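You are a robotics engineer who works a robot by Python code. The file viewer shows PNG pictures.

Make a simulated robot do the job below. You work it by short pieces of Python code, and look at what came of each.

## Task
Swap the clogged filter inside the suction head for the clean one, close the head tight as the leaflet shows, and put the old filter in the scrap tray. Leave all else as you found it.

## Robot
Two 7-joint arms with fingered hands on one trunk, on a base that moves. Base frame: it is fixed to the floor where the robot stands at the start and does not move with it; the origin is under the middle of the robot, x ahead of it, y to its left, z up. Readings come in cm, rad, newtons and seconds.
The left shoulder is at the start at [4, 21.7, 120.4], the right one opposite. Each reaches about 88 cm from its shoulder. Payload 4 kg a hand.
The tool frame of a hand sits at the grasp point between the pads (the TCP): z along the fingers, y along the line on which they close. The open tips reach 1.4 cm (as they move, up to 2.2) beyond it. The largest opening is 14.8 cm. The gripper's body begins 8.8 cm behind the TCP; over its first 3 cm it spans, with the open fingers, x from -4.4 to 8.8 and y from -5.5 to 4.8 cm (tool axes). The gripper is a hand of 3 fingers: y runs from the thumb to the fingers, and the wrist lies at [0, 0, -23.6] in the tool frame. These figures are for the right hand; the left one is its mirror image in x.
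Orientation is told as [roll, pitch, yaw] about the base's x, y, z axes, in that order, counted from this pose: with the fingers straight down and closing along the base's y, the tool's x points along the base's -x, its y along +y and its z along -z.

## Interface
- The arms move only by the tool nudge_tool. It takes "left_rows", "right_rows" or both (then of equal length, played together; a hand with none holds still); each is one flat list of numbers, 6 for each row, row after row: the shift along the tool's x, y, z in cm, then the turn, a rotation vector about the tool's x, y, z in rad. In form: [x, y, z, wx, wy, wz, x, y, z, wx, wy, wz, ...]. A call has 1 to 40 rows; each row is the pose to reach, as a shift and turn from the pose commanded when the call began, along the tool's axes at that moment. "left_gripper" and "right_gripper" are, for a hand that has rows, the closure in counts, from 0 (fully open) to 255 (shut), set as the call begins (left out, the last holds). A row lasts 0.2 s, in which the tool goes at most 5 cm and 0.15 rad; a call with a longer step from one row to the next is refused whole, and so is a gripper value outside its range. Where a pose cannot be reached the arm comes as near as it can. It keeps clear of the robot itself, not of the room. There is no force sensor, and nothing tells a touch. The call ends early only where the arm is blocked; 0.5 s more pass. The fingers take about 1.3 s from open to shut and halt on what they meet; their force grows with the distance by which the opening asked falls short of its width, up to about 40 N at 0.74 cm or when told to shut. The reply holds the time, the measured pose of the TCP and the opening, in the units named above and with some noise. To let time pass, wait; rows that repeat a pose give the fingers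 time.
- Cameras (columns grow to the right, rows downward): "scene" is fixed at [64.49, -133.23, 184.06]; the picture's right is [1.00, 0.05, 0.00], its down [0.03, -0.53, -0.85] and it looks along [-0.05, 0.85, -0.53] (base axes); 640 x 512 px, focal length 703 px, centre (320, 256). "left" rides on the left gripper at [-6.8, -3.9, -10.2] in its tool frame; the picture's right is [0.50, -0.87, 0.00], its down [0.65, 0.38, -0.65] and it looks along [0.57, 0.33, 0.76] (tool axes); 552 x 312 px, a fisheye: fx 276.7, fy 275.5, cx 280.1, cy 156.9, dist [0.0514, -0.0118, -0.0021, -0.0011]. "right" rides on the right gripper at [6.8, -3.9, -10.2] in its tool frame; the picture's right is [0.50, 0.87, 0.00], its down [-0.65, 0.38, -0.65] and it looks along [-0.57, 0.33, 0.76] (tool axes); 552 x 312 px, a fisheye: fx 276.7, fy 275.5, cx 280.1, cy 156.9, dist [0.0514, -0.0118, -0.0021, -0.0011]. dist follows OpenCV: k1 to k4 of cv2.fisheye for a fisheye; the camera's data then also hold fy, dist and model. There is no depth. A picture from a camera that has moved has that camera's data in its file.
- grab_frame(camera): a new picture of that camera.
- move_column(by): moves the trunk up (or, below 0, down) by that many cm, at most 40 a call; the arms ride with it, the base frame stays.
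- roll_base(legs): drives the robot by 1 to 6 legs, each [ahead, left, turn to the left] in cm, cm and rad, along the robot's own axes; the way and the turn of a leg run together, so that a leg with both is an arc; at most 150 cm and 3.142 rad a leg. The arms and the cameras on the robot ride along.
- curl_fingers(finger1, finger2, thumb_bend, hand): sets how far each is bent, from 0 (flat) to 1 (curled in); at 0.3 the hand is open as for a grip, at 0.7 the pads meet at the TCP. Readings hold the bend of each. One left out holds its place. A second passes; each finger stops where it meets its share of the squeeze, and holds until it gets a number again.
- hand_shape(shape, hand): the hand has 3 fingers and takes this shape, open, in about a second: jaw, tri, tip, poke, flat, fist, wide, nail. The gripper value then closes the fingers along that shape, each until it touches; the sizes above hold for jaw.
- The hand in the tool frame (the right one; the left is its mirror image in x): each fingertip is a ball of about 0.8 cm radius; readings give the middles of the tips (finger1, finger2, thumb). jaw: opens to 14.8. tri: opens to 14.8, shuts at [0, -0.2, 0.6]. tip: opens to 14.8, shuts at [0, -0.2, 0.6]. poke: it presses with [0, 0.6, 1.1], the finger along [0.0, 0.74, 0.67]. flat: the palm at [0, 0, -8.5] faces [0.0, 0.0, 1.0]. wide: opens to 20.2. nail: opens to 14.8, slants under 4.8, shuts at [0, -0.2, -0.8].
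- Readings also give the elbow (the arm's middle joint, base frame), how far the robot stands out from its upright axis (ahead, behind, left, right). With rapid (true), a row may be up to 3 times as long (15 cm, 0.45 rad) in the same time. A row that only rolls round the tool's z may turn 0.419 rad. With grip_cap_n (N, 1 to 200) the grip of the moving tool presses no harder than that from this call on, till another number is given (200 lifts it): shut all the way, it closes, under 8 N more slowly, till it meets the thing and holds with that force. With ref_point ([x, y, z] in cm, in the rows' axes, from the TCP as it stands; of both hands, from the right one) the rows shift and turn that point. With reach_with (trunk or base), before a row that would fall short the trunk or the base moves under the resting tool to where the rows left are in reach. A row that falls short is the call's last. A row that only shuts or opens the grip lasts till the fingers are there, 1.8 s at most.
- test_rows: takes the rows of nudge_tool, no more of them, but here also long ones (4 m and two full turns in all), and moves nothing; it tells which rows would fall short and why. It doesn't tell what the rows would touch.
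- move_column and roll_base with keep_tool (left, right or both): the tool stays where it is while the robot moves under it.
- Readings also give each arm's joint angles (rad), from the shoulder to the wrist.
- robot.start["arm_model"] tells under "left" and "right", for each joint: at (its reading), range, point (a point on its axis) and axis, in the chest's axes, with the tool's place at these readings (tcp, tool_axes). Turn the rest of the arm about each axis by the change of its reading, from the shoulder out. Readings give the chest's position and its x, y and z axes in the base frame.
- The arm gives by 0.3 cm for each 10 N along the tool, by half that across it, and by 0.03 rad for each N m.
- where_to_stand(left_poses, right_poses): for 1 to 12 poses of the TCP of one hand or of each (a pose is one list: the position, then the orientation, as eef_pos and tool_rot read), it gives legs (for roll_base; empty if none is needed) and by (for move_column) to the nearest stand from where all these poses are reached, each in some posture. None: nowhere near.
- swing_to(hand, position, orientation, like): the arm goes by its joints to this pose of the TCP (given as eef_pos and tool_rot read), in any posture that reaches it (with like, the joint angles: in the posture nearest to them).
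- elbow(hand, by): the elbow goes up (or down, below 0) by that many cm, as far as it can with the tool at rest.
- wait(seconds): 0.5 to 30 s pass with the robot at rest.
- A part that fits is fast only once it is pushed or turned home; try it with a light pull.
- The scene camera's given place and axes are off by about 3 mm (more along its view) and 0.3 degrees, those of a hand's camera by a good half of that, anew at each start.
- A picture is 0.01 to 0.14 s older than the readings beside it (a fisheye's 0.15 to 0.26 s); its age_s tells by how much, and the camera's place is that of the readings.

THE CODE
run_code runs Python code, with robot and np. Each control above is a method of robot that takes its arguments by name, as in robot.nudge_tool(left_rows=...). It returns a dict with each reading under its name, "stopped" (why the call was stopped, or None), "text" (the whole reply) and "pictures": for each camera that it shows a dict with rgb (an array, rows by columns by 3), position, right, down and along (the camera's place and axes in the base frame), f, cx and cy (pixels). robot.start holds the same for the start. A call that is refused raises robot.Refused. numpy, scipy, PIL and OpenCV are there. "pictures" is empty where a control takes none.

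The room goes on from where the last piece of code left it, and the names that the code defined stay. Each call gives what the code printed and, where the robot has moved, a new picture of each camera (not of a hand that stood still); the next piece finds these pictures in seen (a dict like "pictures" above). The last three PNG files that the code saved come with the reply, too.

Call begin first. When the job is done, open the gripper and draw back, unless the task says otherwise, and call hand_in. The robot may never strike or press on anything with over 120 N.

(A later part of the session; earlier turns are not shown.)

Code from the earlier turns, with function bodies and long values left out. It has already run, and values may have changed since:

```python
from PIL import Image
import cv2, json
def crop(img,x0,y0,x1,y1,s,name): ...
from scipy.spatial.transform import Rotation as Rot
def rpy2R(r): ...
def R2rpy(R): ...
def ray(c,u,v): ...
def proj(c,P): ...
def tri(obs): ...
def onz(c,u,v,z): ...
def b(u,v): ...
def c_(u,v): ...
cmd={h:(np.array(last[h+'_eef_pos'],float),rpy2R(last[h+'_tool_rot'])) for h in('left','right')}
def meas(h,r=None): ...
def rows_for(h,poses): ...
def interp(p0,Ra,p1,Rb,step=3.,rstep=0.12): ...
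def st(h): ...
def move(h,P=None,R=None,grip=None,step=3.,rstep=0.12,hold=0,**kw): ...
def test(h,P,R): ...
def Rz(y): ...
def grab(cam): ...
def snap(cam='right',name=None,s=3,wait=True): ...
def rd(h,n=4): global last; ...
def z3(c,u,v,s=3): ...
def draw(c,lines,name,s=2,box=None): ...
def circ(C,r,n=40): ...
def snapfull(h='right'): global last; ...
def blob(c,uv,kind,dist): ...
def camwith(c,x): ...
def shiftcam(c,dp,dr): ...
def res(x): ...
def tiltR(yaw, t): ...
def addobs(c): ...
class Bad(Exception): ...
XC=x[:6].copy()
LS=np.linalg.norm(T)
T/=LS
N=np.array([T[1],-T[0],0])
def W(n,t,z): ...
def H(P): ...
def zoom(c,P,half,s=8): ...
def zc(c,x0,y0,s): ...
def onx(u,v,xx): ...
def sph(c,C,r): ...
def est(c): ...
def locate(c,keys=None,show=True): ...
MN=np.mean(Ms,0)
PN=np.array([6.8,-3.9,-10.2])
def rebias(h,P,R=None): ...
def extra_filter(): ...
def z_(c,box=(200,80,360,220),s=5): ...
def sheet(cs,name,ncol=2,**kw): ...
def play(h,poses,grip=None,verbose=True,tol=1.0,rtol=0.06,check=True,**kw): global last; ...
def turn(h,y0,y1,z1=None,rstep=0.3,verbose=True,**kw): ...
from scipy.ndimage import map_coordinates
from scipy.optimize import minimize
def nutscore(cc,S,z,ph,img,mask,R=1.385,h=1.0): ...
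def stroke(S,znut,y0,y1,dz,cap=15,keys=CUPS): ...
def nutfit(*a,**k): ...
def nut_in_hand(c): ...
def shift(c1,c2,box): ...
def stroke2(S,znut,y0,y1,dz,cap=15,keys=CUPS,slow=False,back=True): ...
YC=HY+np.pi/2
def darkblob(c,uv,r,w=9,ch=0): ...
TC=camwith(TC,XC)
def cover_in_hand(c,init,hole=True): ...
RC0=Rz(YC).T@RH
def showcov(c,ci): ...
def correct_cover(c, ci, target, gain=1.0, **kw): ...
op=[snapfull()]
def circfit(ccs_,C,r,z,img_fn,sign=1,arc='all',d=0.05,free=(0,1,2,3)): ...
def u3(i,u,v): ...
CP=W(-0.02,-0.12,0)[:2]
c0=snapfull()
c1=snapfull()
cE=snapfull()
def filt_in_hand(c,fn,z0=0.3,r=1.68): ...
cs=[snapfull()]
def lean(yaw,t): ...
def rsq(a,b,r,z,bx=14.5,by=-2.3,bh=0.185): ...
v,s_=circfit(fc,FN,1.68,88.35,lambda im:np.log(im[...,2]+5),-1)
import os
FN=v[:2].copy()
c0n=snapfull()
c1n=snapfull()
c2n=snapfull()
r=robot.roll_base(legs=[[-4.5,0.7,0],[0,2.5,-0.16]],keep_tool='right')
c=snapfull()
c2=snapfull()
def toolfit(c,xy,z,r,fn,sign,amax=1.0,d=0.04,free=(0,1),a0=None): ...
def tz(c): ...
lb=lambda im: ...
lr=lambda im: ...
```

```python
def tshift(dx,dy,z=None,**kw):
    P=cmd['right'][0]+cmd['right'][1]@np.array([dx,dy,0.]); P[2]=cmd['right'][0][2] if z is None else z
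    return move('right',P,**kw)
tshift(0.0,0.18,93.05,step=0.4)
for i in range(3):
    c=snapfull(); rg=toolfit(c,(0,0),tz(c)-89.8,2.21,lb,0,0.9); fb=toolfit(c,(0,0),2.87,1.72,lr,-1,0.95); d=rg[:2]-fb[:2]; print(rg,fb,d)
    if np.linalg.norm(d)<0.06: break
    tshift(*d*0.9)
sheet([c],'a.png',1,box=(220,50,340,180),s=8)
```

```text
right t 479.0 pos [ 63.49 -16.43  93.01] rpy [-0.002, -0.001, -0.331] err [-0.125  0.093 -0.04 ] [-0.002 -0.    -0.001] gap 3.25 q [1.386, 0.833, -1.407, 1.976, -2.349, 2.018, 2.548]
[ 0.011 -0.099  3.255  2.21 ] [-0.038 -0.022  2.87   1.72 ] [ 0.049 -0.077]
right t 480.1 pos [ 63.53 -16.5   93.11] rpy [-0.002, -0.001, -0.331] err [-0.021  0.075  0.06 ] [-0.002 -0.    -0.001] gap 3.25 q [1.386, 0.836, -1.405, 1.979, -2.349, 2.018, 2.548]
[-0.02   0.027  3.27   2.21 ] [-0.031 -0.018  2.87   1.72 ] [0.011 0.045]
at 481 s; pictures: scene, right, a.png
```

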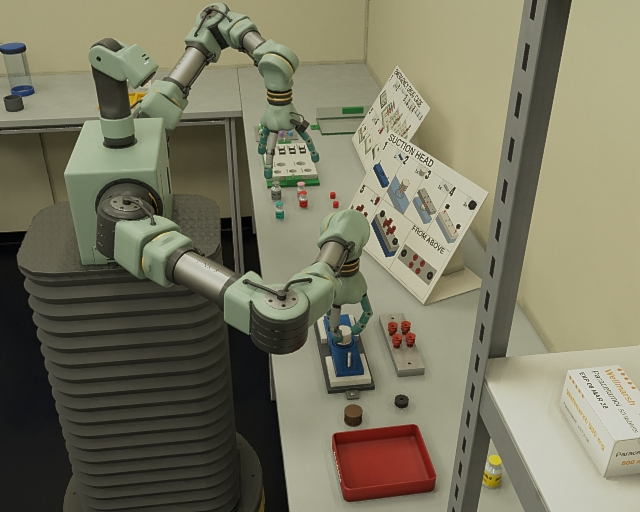

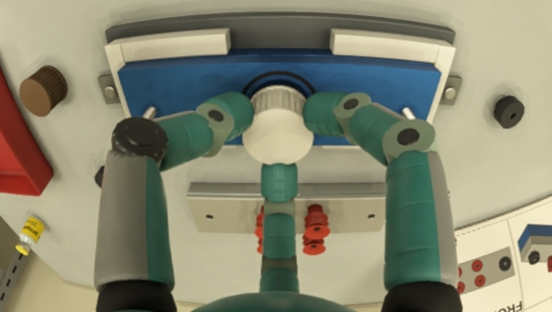

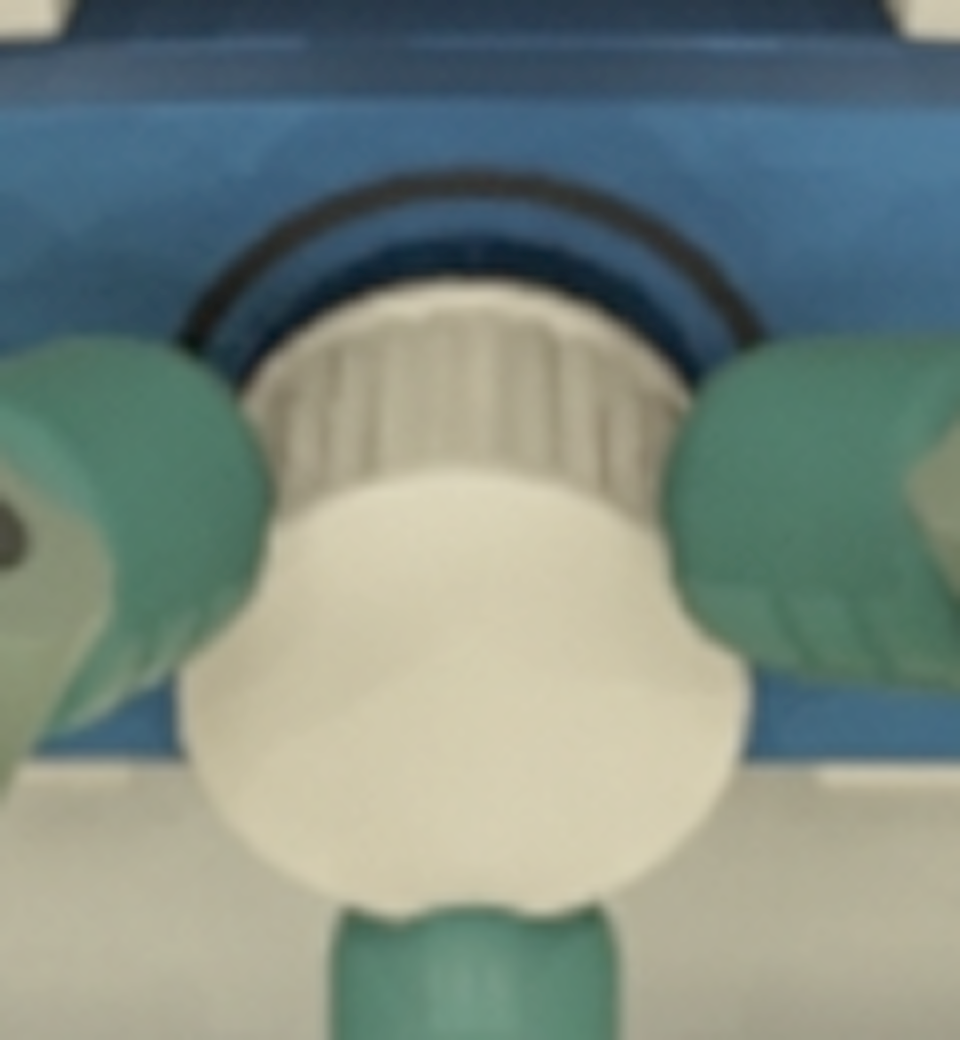

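```python
cs=[c]
for z in (92.6,92.25,91.8,91.5,91.35):
    tshift(0,0,z,step=0.15,verbose=False); c=snapfull(); cs.append(c); print(z,tz(c),toolfit(c,(0,0),tz(c)-89.8,2.21,lb,0,0.6),c['F'][:,2])
    if tz(c)>z+0.25: break
sheet(cs,'a.png',3,box=(220,50,340,180),s=4)
```

```text
92.6 92.66951275397462 [-0.007 -0.026  2.87   2.21 ] [0.52 0.45 0.51]
92.25 92.32271275510794 [-0.014 -0.029  2.523  2.21 ] [0.52 0.45 0.51]
91.8 91.88951275397463 [-0.072 -0.025  2.09   2.21 ] [0.52 0.45 0.51]
91.5 91.54271275510796 [-0.084 -0.043  1.743  2.21 ] [0.52 0.45 0.51]
91.35 91.32271275510794 [-0.016 -0.083  1.523  2.21 ] [0.52 0.45 0.51]
at 487 s; pictures: scene, right, a.png
```

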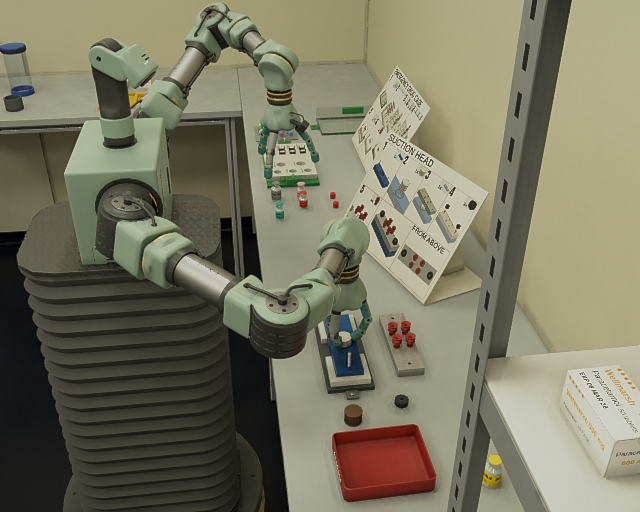

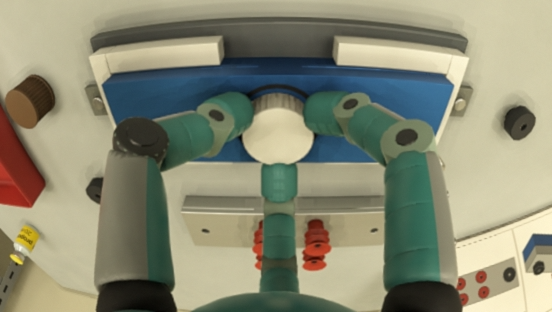

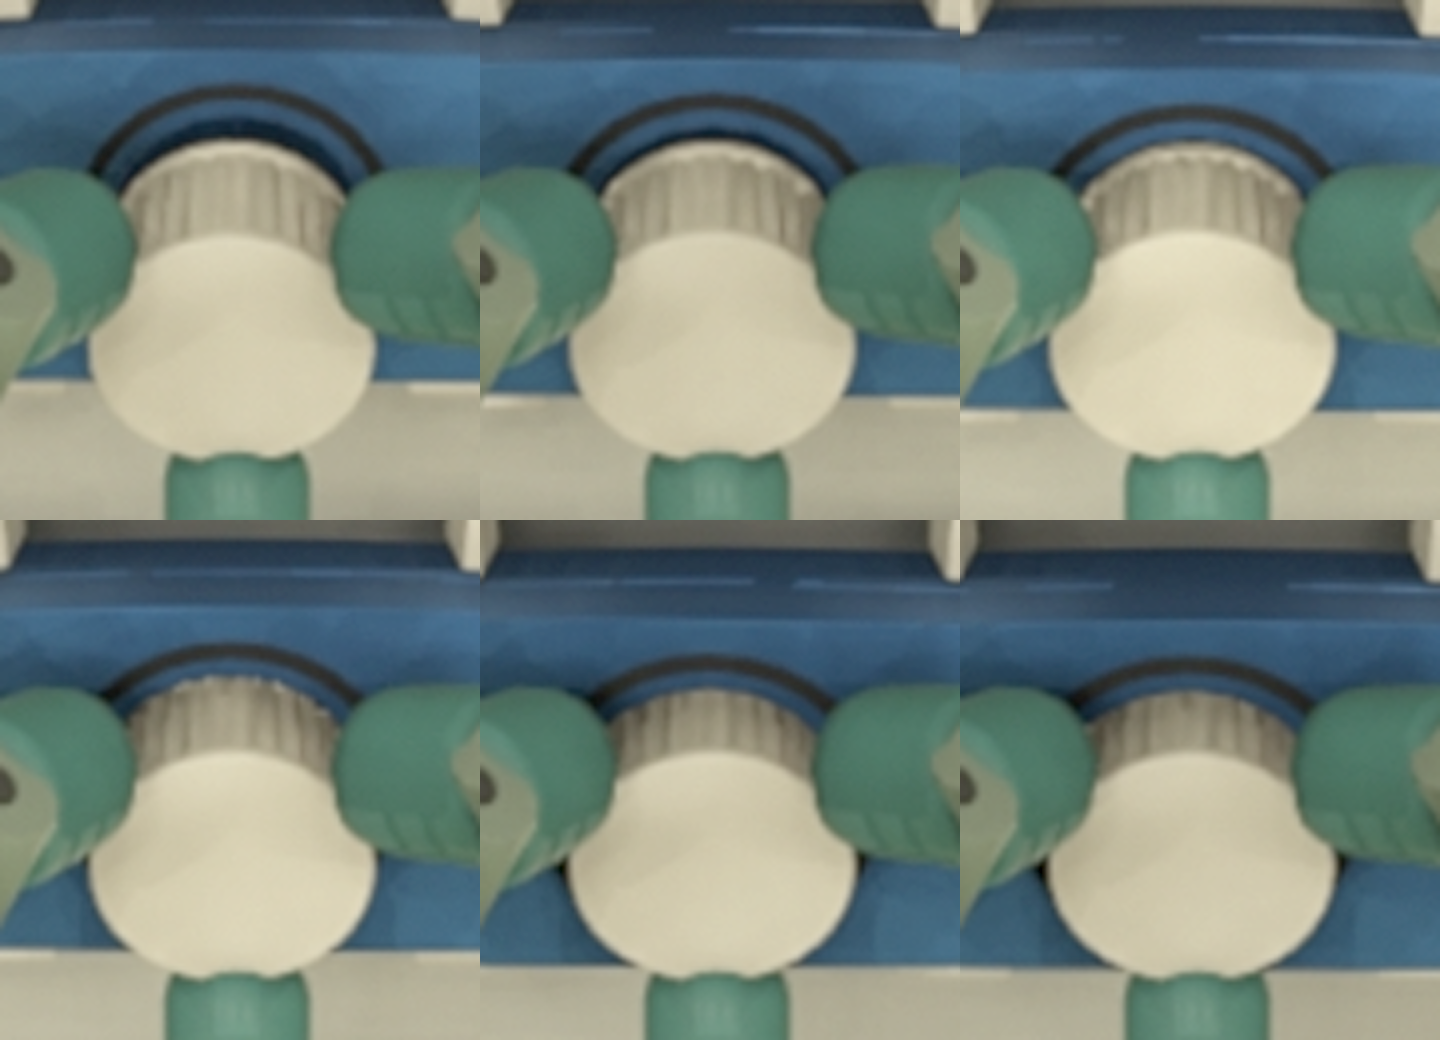

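```python
tshift(0,0,91.15); c=snapfull(); print(tz(c),shift(cs[-1],c,(90,10,230,70)))
tshift(0,0,91.4); move('right',grip=165,hold=2); cn=snapfull()
for q,nm,fn in ((c0,'old',lr),(cn,'new',lr)):
    rg=toolfit(q,(0,0),tz(q)-89.8,2.21,lb,0,1.6); ft=toolfit(q,rg[:2],tz(q)-91.15,1.72,fn,-1,3.1,free=(0,1,2)); print(nm,rg,ft, 'top above ring',rg[2]-ft[2])
sheet([c0,cn],'a.png',2,box=(220,50,340,180),s=7)
tshift(0,0,97.5,step=1.5,grip=None); move('right',grip=0,hold=2)
op2=[snapfull()]
turn('right',-0.33,YC); op2.append(snapfull())
turn('right',YC,2.81); op2.append(snapfull())
sheet(op2,'b.png',1,box=(80,0,480,180),s=3)
```

```text
right t 487.9 pos [ 63.32 -16.41  91.28] rpy [0.0, -0.001, -0.331] err [-0.231  0.165  0.13 ] [-0.    -0.001 -0.001] gap 3.14 q [1.347, 0.831, -1.41, 1.97, -2.37, 1.984, 2.559]
91.31840254943313 [-0.73  0.07]
right t 488.8 pos [ 63.32 -16.41  91.29] rpy [-0.002, -0.001, -0.331] err [-0.231  0.165 -0.11 ] [-0.002 -0.    -0.001] gap 3.2 q [1.349, 0.831, -1.41, 1.97, -2.37, 1.986, 2.559]
right t 490.4 pos [ 63.33 -16.42  91.24] rpy [-0.002, 0.001, -0.331] err [-0.221  0.155 -0.16 ] [-0.002  0.002 -0.001] gap 5.29 q [1.347, 0.831, -1.41, 1.97, -2.37, 1.986, 2.559]
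old [0.01  0.086 1.631 2.21 ] [ 0.184 -0.02   0.076  1.72 ] top above ring 1.5557383019846875
new [-0.029 -0.093  1.49   2.21 ] [ 0.181 -0.145 -0.089  1.72 ] top above ring 1.578560721131625
right t 492.4 pos [ 63.45 -16.46  97.51] rpy [0.0, -0.001, -0.331] err [-0.101  0.115  0.01 ] [-0.    -0.001 -0.001] gap 5.29 q [1.48, 0.833, -1.386, 1.983, -2.304, 2.103, 2.515]
right t 494.1 pos [ 63.45 -16.47  97.47] rpy [-0.002, -0.001, -0.331] err [-0.101  0.105 -0.03 ] [-0.002 -0.    -0.001] gap 14.7 q [1.478, 0.833, -1.388, 1.981, -2.304, 2.103, 2.513]
right t 496.5 pos [ 63.4  -16.53  97.48] rpy [0.001, 0.004, 1.757] err [-0.151  0.045 -0.02 ] [-0.004  0.    -0.003] gap 14.7 q [1.695, 0.838, -1.684, 1.979, -2.087, 1.841, 0.555]
right t 498.5 pos [ 63.66 -16.58  97.47] rpy [0.006, 0.001, 2.809] err [ 0.109 -0.005 -0.03 ] [-0.006  0.001 -0.001] gap 14.7 q [1.784, 0.826, -1.806, 1.977, -2.009, 1.74, -0.457]
at 499 s; pictures: scene, right, a.png, b.png
```

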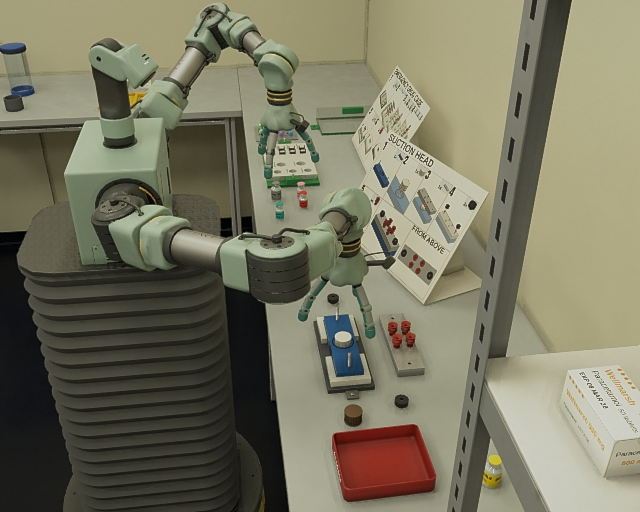

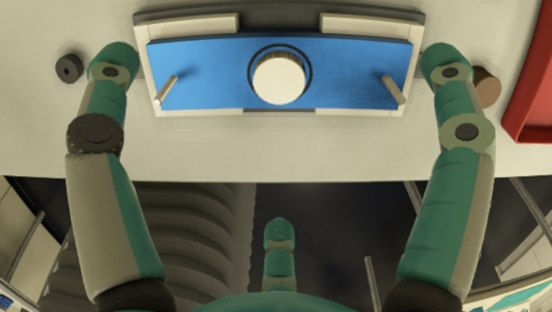

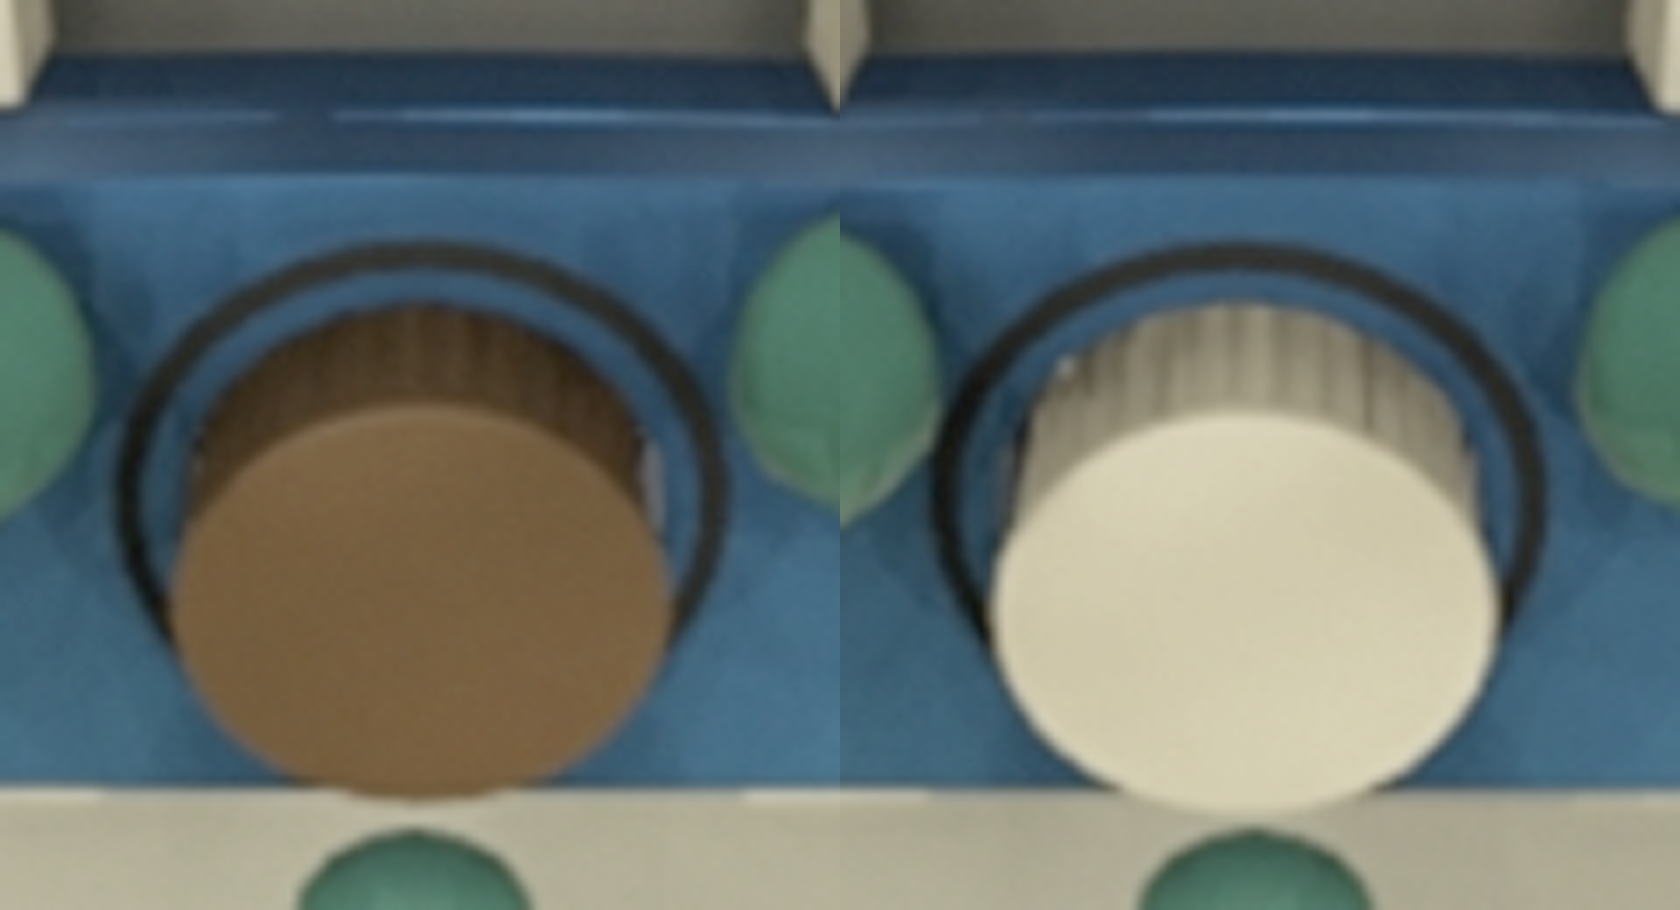

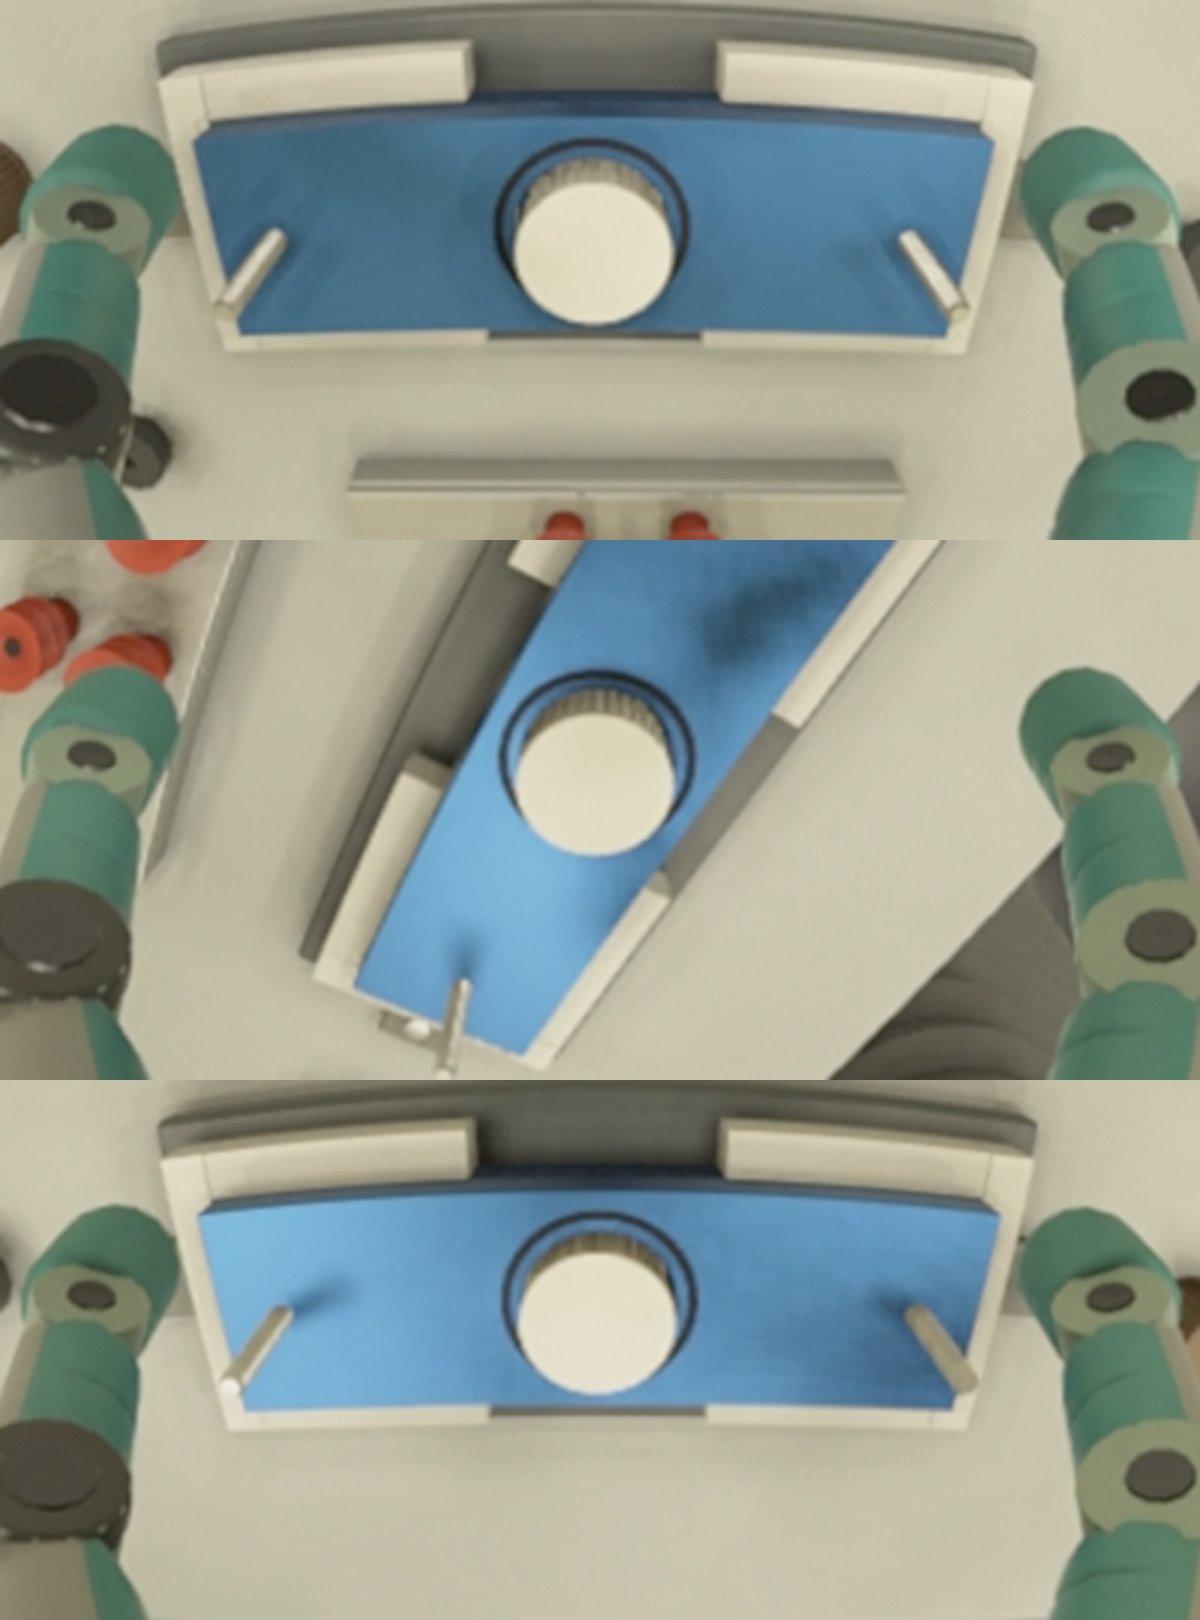

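```python
def avgcam(c):
    # camera pose from the mean of both noisy readings
    Pm,P2=est(c); Rm=c['tcp'][1]; M=np.array([c['right'],c['down'],c['along']]).T; U,_,Vt=np.linalg.svd(M@MN.T+Rm); Rt=U@Vt
    d=dict(c); d['position']=(Pm+P2)/2+Rt@PN; d['right'],d['down'],d['along']=(Rt@MN).T
    return camwith(d,XC)
def bodyfit(cc):
    rgb=cc['rgb'].astype(float); im=cv2.GaussianBlur(np.log(rgb[...,2]+5),(0,0),0.6); bl=cv2.GaussianBlur((rgb[...,2]-rgb[...,0])/(rgb.sum(2)+20),(0,0),0.6)
    v,_=circfit([cc],CP,2.21,89.8,lb,0,free=(0,1))
    return H(v[:3])[:2]
R_=np.array([bodyfit(avgcam(c)) for c in op+op2]); print(R_,R_.mean(0))
def studlines(n0,t0,yaw):
    L=[]
    for s in (-1,1):
        n=n0-s*LS/2*np.sin(yaw); t=t0+s*LS/2
        L+=[(circ(W(n,t,93.34),0.22),(255,0,0)),(circ(W(n,t,89.75),0.3),(255,255,0))]
    return L
ims=[]
for c in (op2[0],op2[2]):
    cc=avgcam(c); b0=bodyfit(cc); row=[]
    for box in ((145,65,190,115),(370,65,415,115)):
        draw(cc,studlines(*b0,0),'t.png',14,box); row.append(np.array(Image.open('t.png')))
    ims.append(np.hstack(row))
Image.fromarray(np.vstack(ims)).save('a.png'); os.remove('t.png')
```

```text
[[ 0.041 -0.042]
 [ 0.013 -0.083]
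 [ 0.038 -0.08 ]
 [-0.061 -0.03 ]
 [ 0.014 -0.076]
 [ 0.179 -0.106]] [ 0.037 -0.07 ]
at 499 s; pictures: a.png
```

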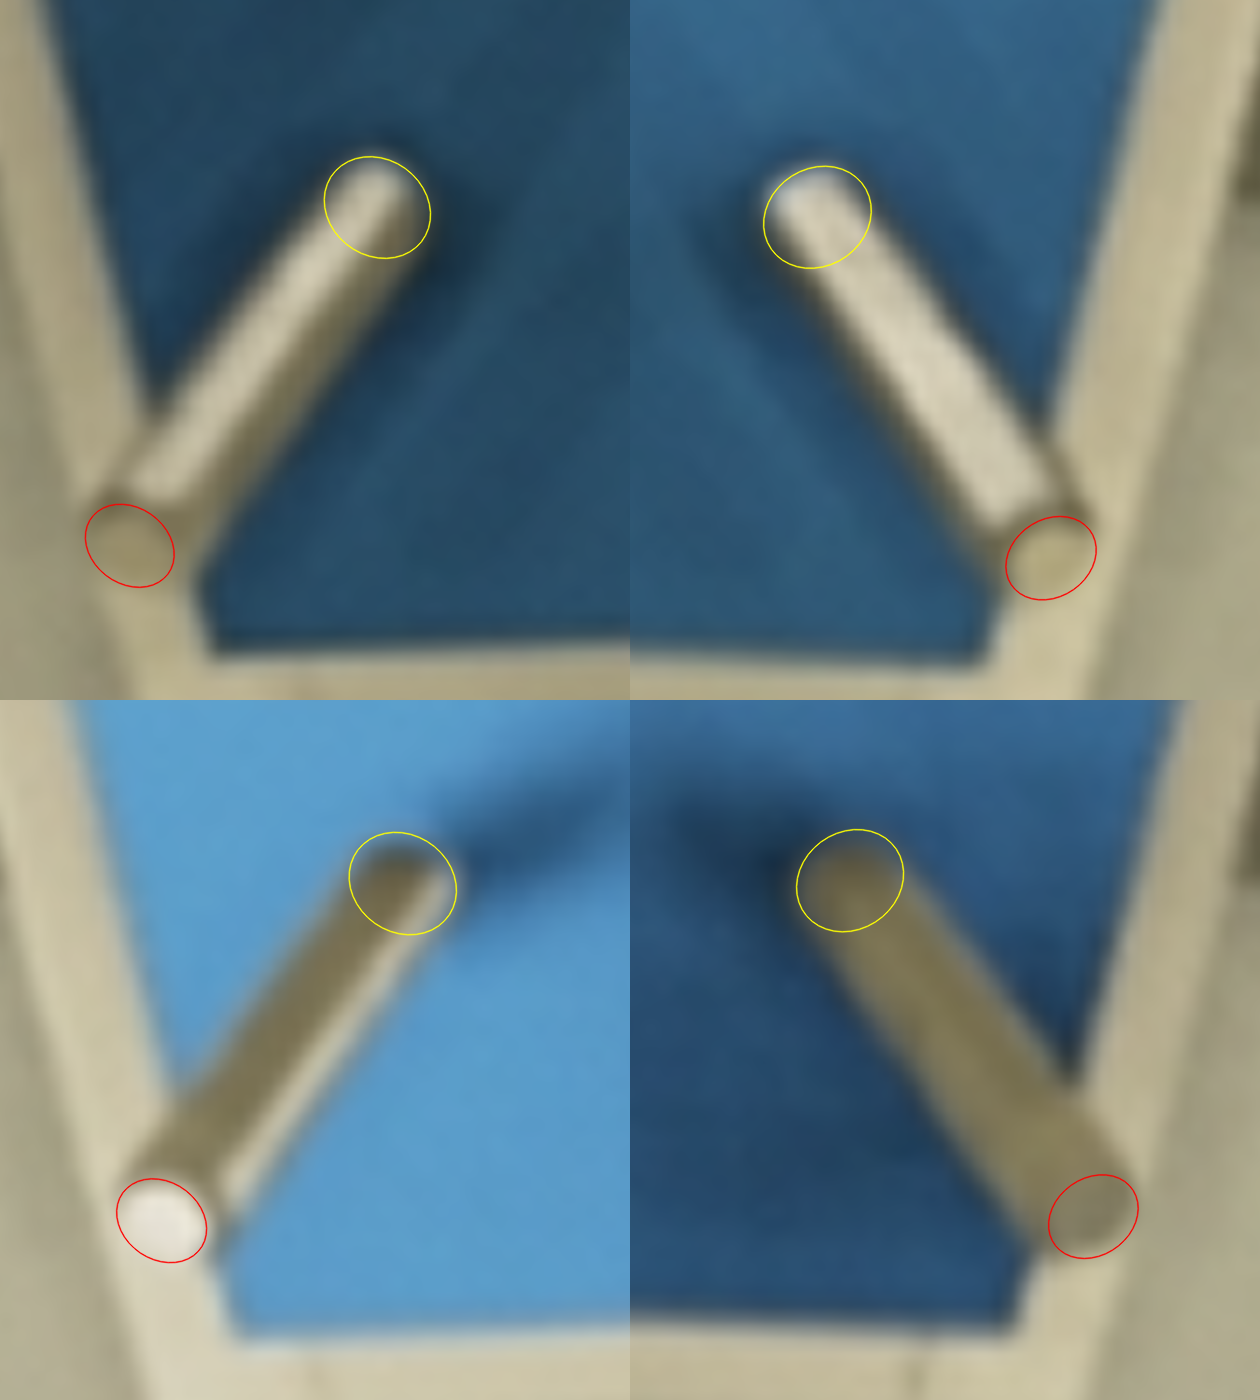

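```python
robot.hand_shape(shape='jaw',hand='right')
move('right',W(11.6,1.04,97.5),Rz(YC),grip=72)
move('right',W(11.6,1.04,90),step=1.5); c=snapfull()
ci,rs,n=cover_in_hand(c,(np.array([0,-1.36,tz(c)-87.95]),RC0)); print(rs,n); showcov(c,ci)
tshift(ci[0][0],ci[0][1]+1.4,87.55,step=0.6); c=snapfull()
ci,rs,n=cover_in_hand(c,(np.array([0,-1.4,tz(c)-87.95]),RC0)); print(rs,n); showcov(c,ci)
```

```text
right t 502.2 pos [ 74.76 -13.35  97.58] rpy [0.002, 0.003, 1.754] err [0.008 0.021 0.08 ] [-0.003  0.001 -0.006] gap 10.39 q [1.686, 0.614, -1.714, 1.447, -2.044, 1.822, 0.253]
right t 503.7 pos [ 74.69 -13.43  90.02] rpy [0.002, 0.0, 1.759] err [-0.062 -0.059  0.02 ] [-0.     0.002 -0.001] gap 10.39 q [1.546, 0.606, -1.716, 1.428, -2.086, 1.693, 0.311]
0.19892978763459723 5
in hand [-0.007 -1.391  2.086] tilt(n,t,up) [0.001 0.001 0.005] | world [12.958  1.006 87.934] [-0.001  0.003  0.004]
right t 505.5 pos [ 74.77 -13.24  87.53] rpy [0.002, 0.002, 1.759] err [ 0.028  0.127 -0.02 ] [-0.002  0.002 -0.001] gap 10.39 q [1.497, 0.597, -1.716, 1.41, -2.101, 1.649, 0.326]
0.2753473118904708 5
in hand [ 0.094 -1.395 -0.491] tilt(n,t,up) [ 0.001 -0.     0.006] | world [12.957  1.075 88.03 ] [-0.001  0.002  0.005]
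at 506 s; pictures: scene, right
```

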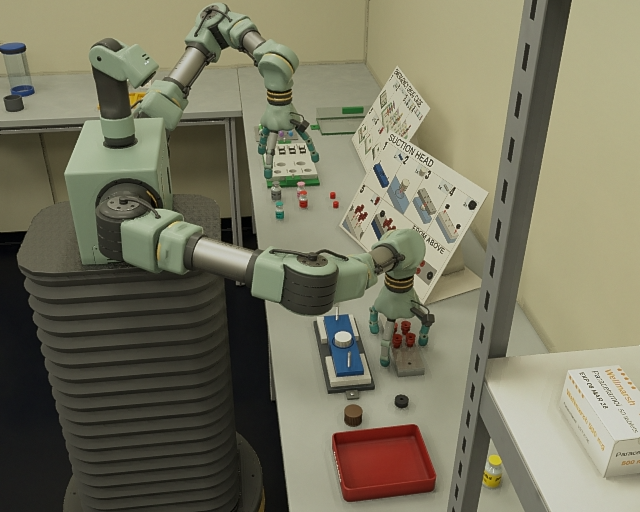

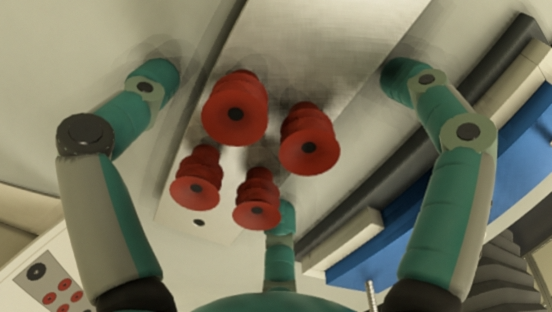

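```python
move('right',grip=255,hold=8,grip_cap_n=25); robot.wait(seconds=2)
c=snapfull(); print(c['F'].tolist()); ci,rs,n=cover_in_hand(c,(np.array([0.1,-1.6,-0.45]),RC0)); print(rs,n); showcov(c,ci)
tshift(0,0,89,step=0.3); c=snapfull(); print(c['F'].tolist()); ci,rs,n=cover_in_hand(c,ci); print(rs,n); showcov(c,ci)
if abs(Rot.from_matrix(RC0.T@ci[1]).magnitude())<0.1 and ci[0][2]<-0.1:
    tshift(0,0,97,step=1); c=snapfull(); ci,rs,n=cover_in_hand(c,ci); showcov(c,ci)
    correct_cover(c,ci,W(0.03,-0.07,97.3),step=1.2)
    c=snapfull(); ci,rs,n=cover_in_hand(c,ci); print(rs,n); showcov(c,ci)
    ci4,rs,n=cover_in_hand(c,ci,False); print(rs,n); showcov(c,ci4)
```

```text
right t 509.3 pos [ 74.56 -13.24  87.68] rpy [0.004, -0.002, 1.759] err [-0.182  0.127  0.13 ] [ 0.001  0.004 -0.001] gap 7.06 q [1.497, 0.599, -1.714, 1.412, -2.098, 1.649, 0.325]
[[1.37, 1.35, 0.25], [-1.1, 1.31, 0.17], [-0.01, -5.25, 0.44]]
0.2718982100306846 5
in hand [ 0.161 -1.927 -0.484] tilt(n,t,up) [0.002 0.002 0.014] | world [13.381  0.948 87.985] [-0.001  0.002  0.008]
right t 513.2 pos [ 74.73 -13.38  89.05] rpy [0.006, 0.001, 1.757] err [-0.012 -0.013  0.05 ] [-0.002  0.006 -0.003] gap 6.01 q [1.527, 0.602, -1.716, 1.419, -2.089, 1.677, 0.316]
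[[1.49, 1.27, 0.27], [-1.1, 1.31, 0.17], [-0.01, -5.19, 0.63]]
0.2865376320476116 5
in hand [ 0.17  -1.983 -0.438] tilt(n,t,up) [-0.004  0.009  0.019] | world [13.584  0.838 89.465] [-0.008  0.012  0.018]
right t 515.7 pos [ 74.61 -13.3   97.09] rpy [0.003, 0.004, 1.759] err [-0.132  0.067  0.09 ] [-0.004  0.002 -0.001] gap 6.01 q [1.682, 0.614, -1.719, 1.452, -2.044, 1.812, 0.262]
in hand [ 0.173 -1.986 -0.438] tilt(n,t,up) [-0.004  0.009  0.018] | world [13.458  0.936 97.51 ] [-0.008  0.012  0.018]
right t 519.2 pos [ 61.7  -16.76  96.55] rpy [-0.01, -0.005, 1.741] err [-0.043  0.078 -0.217] [-0.004  0.002 -0.001] gap 6.01 q [1.679, 0.871, -1.686, 2.068, -2.108, 1.815, 0.642]
0.2976701311629313 5
in hand [ 0.162 -1.988 -0.412] tilt(n,t,up) [-0.004  0.008  0.018] | world [ 0.106 -0.07  97.049] [ 0.001 -0.002 -0.   ]
0.07374377378175723 4
in hand [ 0.122 -1.992 -0.393] tilt(n,t,up) [0.006 0.005 0.016] | world [ 0.111 -0.03  97.03 ] [ 0.011 -0.005 -0.003]
at 520 s; pictures: scene, right
```

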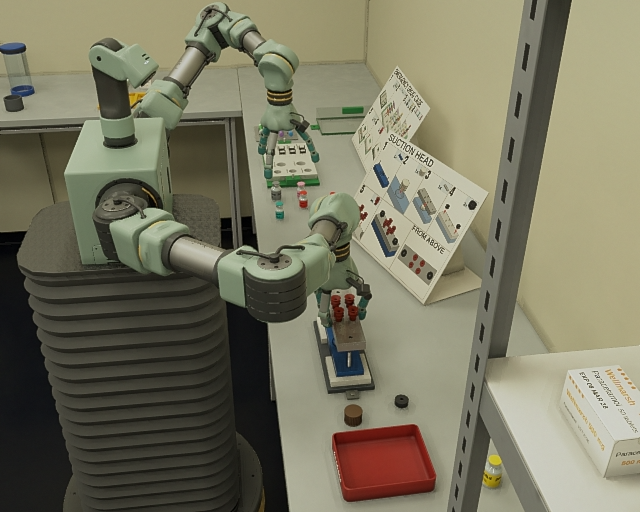

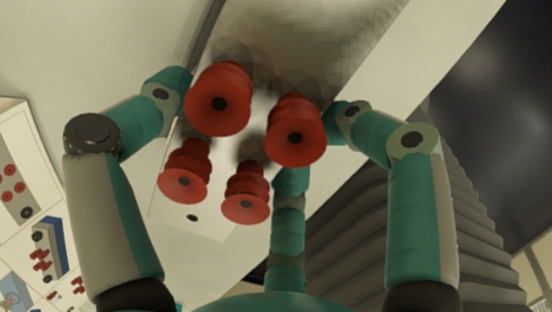

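```python
def covw(c,ci):
    Pm,P2=est(c); Rm=c['tcp'][1]; M=np.array([c['right'],c['down'],c['along']]).T; U,_,Vt=np.linalg.svd(M@MN.T+Rm); Rt=U@Vt
    Rw=Rt@ci[1]; Pw=(Pm+P2)/2+Rt@ci[0]
    return Pw,Rw
def holes(c,ci):
    Pw,Rw=covw(c,ci)
    return [H(Pw+Rw@np.array([0,s*LS/2,-2.0]))-[0.03,-0.07+s*LS/2,0] for s in (-1,1)]
for i in range(3):
    correct_cover(c,ci,W(0.03,-0.07,95.7),step=0.4,gain=0.7,verbose=False)
    c=snapfull(); ci,rs,n=cover_in_hand(c,ci); showcov(c,ci); h=holes(c,ci); print('holes',h)
    if max(np.linalg.norm(q[:2]) for q in h)<0.06: break
sc=grab('scene'); crop(sc['rgb'],310,290,390,390,10,'b.png')
```

```text
in hand [ 0.151 -1.985 -0.404] tilt(n,t,up) [-0.002  0.009  0.019] | world [-0.02  -0.092 95.891] [ 0.003 -0.001  0.   ]
holes [array([-0.038, -0.015, 93.872]), array([-0.056, -0.015, 93.913])]
at 521 s; pictures: scene, right, b.png
```

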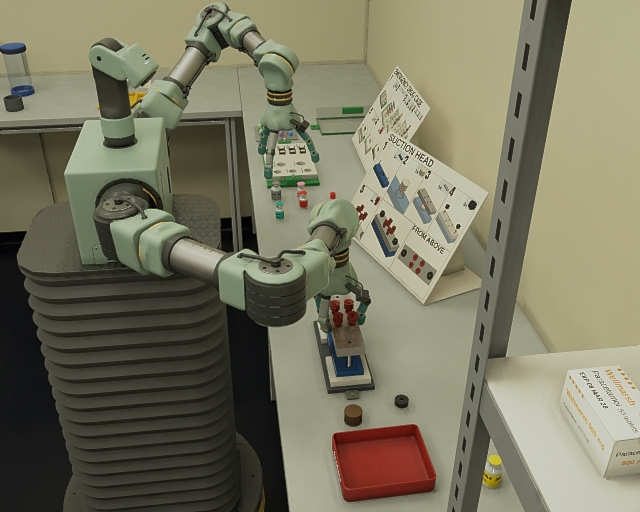

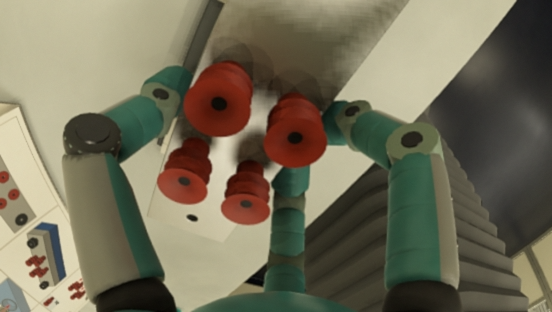

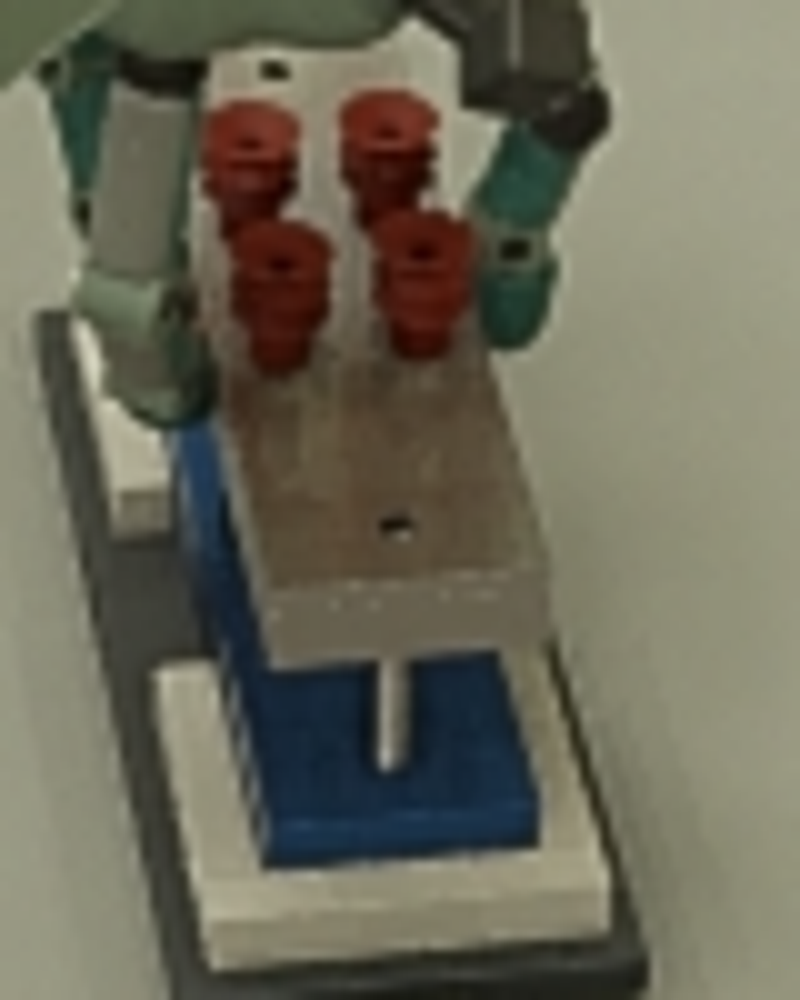

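```python
ci_free=ci
def cover_step(dz,dn=0,dt=0):
    global c,ci
    move('right',cmd['right'][0]+[0,0,dz]+dn*N+dt*T,step=0.12,verbose=False)
    c=snapfull(); ci,rs,n=cover_in_hand(c,ci); h=holes(c,ci)
    tl=Rot.from_matrix(ci_free[1].T@ci[1]).as_rotvec(); e=(est(c)[0]+est(c)[1])/2-cmd['right'][0]
    print('holes',h[0],h[1],'tilt in hand',tl,'slip',ci[0]-ci_free[0],'lag',np.array([e@N,e@T,e[2]]))
    return tl,e
tl,e=cover_step(-0.3,0.03,0.01)
for i in range(4):
    tl,e=cover_step(-0.3)
    if np.abs(tl[:2]).max()>0.02 or e[2]>0.35: break
```

```text
holes [-0.037 -0.074 93.487] [-0.06  -0.074 93.519] tilt in hand [0.    0.001 0.   ] slip [-0.003  0.002  0.003] lag [-0.119 -0.052 -0.037]
holes [-0.043  0.076 93.222] [-0.051  0.076 93.259] tilt in hand [ 0.  0. -0.] slip [-0.001  0.001  0.001] lag [-0.12   0.101 -0.002]
holes [ 0.059  0.119 92.956] [ 0.032  0.119 92.995] tilt in hand [ 0.  0. -0.] slip [-0.003  0.001  0.005] lag [-0.026  0.139  0.038]
holes [ 0.041  0.027 92.638] [ 0.021  0.027 92.684] tilt in hand [ 0.001 -0.001  0.   ] slip [0.004 0.    0.003] lag [-0.042  0.056  0.023]
holes [ 0.072  0.042 92.235] [ 0.06   0.042 92.295] tilt in hand [ 0.001 -0.002  0.   ] slip [0.004 0.002 0.007] lag [-0.009  0.07  -0.072]
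at 528 s; pictures: scene, right
```

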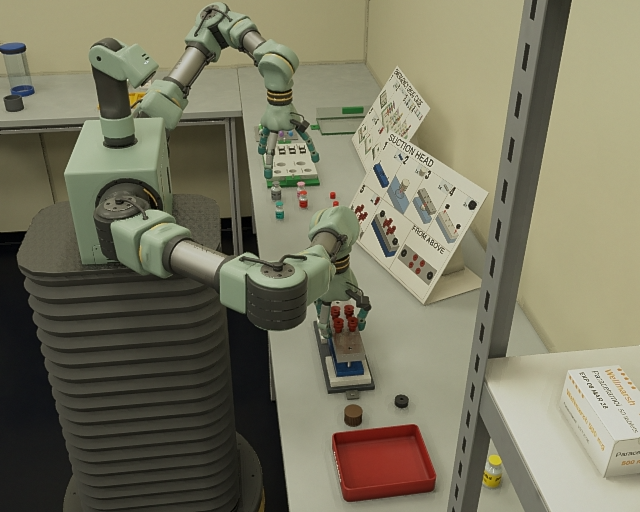

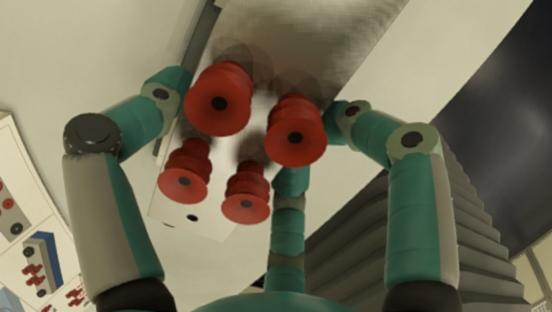

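```python
ci_free=cover_in_hand(c,ci,False)[0]; ci=ci_free
def cover_step(dz,dn=0,dt=0):
    global c,ci
    move('right',cmd['right'][0]+[0,0,dz]+dn*N+dt*T,step=0.15,verbose=False)
    c=snapfull(); ci,rs,n=cover_in_hand(c,ci,False); Pw,Rw=covw(c,ci)
    tl=Rot.from_matrix(ci_free[1].T@ci[1]).as_rotvec(); e=(est(c)[0]+est(c)[1])/2-cmd['right'][0]
    print('top',H(Pw),'tilt in hand',tl,'slip',ci[0]-ci_free[0],'lag',np.array([e@N,e@T,e[2]]))
    return tl,e,Pw
for dz in (-0.6,-0.4,-0.4,-0.5,-0.4,-0.25,-0.2):
    tl,e,Pw=cover_step(dz)
    if np.abs(tl[:2]).max()>0.03 or e[2]>0.3: break
sc=grab('scene'); crop(sc['rgb'],310,300,390,400,10,'b.png')
```

```text
top [ 0.076  0.032 93.791] tilt in hand [-0.002 -0.     0.   ] slip [0.012 0.003 0.003] lag [-0.026  0.114  0.073]
top [ 0.1   -0.021 93.379] tilt in hand [-0.002  0.001  0.   ] slip [0.004 0.004 0.014] lag [-0.002  0.053  0.073]
top [ 0.046 -0.029 92.955] tilt in hand [-0.002  0.002  0.001] slip [0.002 0.004 0.024] lag [-0.055  0.043  0.058]
top [ 0.064  0.034 92.416] tilt in hand [-0.003 -0.001 -0.001] slip [ 0.004 -0.006  0.027] lag [-0.047  0.108  0.023]
top [ 0.095 -0.029 92.03 ] tilt in hand [-0.003 -0.002 -0.001] slip [-0.002 -0.009  0.038] lag [-0.019  0.041  0.048]
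top [-0.019  0.056 91.812] tilt in hand [-0.004 -0.    -0.   ] slip [ 0.007 -0.01   0.037] lag [-0.134  0.135  0.078]
top [-0.019  0.054 91.804] tilt in hand [-0.003  0.004  0.   ] slip [ 0.01  -0.015  0.021] lag [-0.139  0.135  0.253]
at 538 s; pictures: scene, right, b.png
```

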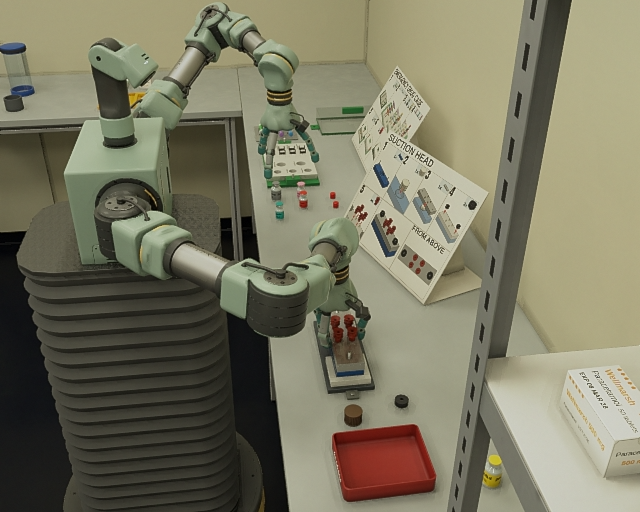

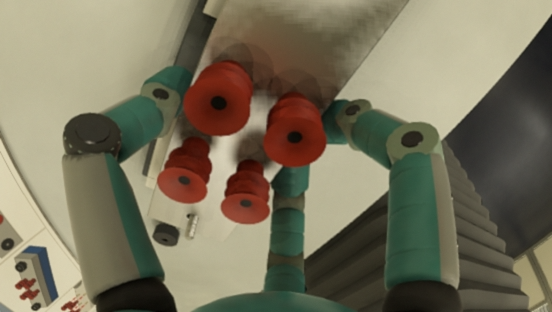

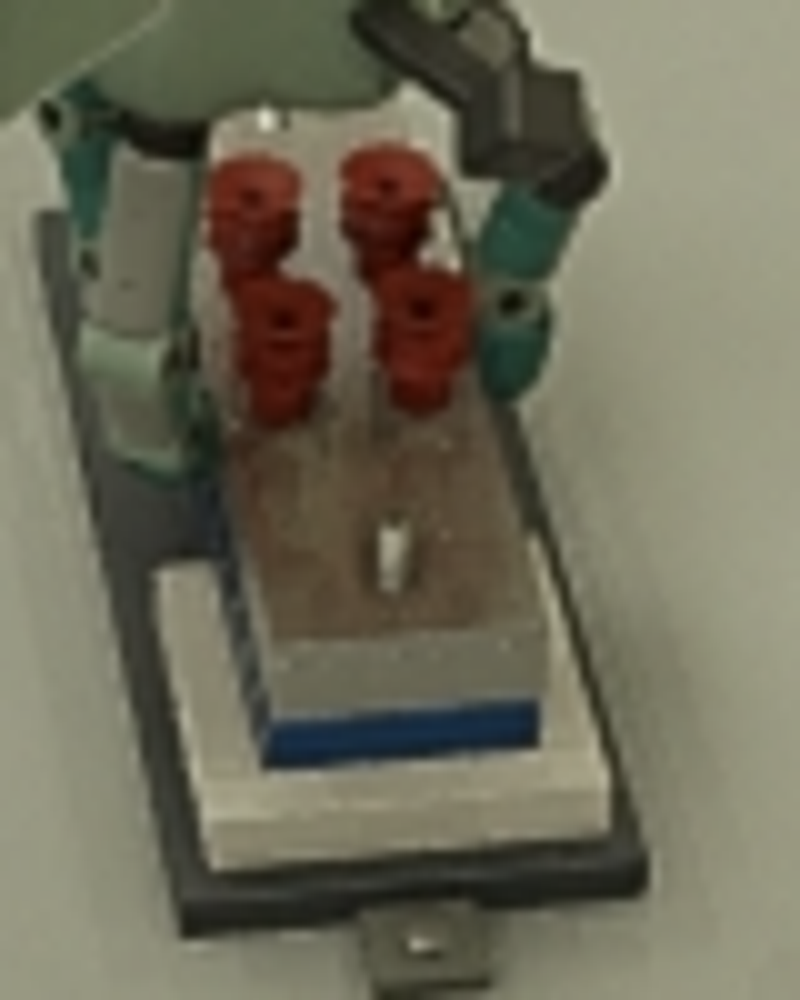

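```python
cover_step(0.17,-0.07,-0.08)
move('right',grip=72,hold=2)
c=snapfull(); ci,rs,n=cover_in_hand(c,ci,False); showcov(c,ci)
tshift(0,0,98.5,step=1)
robot.hand_shape(shape='tri',hand='right')
move('right',W(0,0,99),Rz(-0.33),grip=0); v1=snapfull()
sc=grab('scene'); crop(sc['rgb'],310,300,390,400,10,'b.png')
turn('right',-0.33,2.81); v2=snapfull()
sheet([v1,v2],'a.png',1,box=(130,0,430,130),s=5)
```

```text
top [ 0.044 -0.019 91.818] tilt in hand [-0.002  0.002  0.   ] slip [ 0.006 -0.022  0.033] lag [-0.012  0.138  0.108]
right t 541.7 pos [ 61.61 -16.81  91.38] rpy [-0.01, -0.005, 1.741] err [-0.031  0.119  0.04 ] [-0.003  0.001 -0.002] gap 10.63 q [1.56, 0.867, -1.712, 2.059, -2.189, 1.723, 0.689]
in hand [ 0.153 -1.999 -0.389] tilt(n,t,up) [0.002 0.012 0.018] | world [ 0.05  -0.038 91.816] [ 0.007  0.001 -0.001]
right t 544.2 pos [ 61.67 -16.93  98.45] rpy [-0.01, -0.005, 1.741] err [ 0.029 -0.001 -0.05 ] [-0.003  0.001 -0.002] gap 10.61 q [1.709, 0.873, -1.665, 2.065, -2.087, 1.854, 0.616]
right t 549.1 pos [ 63.52 -16.6   99.04] rpy [-0.003, -0.003, -0.331] err [-0.034 -0.028  0.04 ] [-0.004 -0.002 -0.001] gap 14.69 q [1.522, 0.831, -1.393, 1.977, -2.285, 2.129, 2.499]
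right t 553.0 pos [ 63.57 -16.42  98.97] rpy [0.005, 0.002, 2.812] err [ 0.016  0.152 -0.03 ] [-0.005 -0.     0.002] gap 14.69 q [1.827, 0.822, -1.82, 1.974, -1.977, 1.745, -0.468]
at 554 s; pictures: scene, right, b.png, a.png
```

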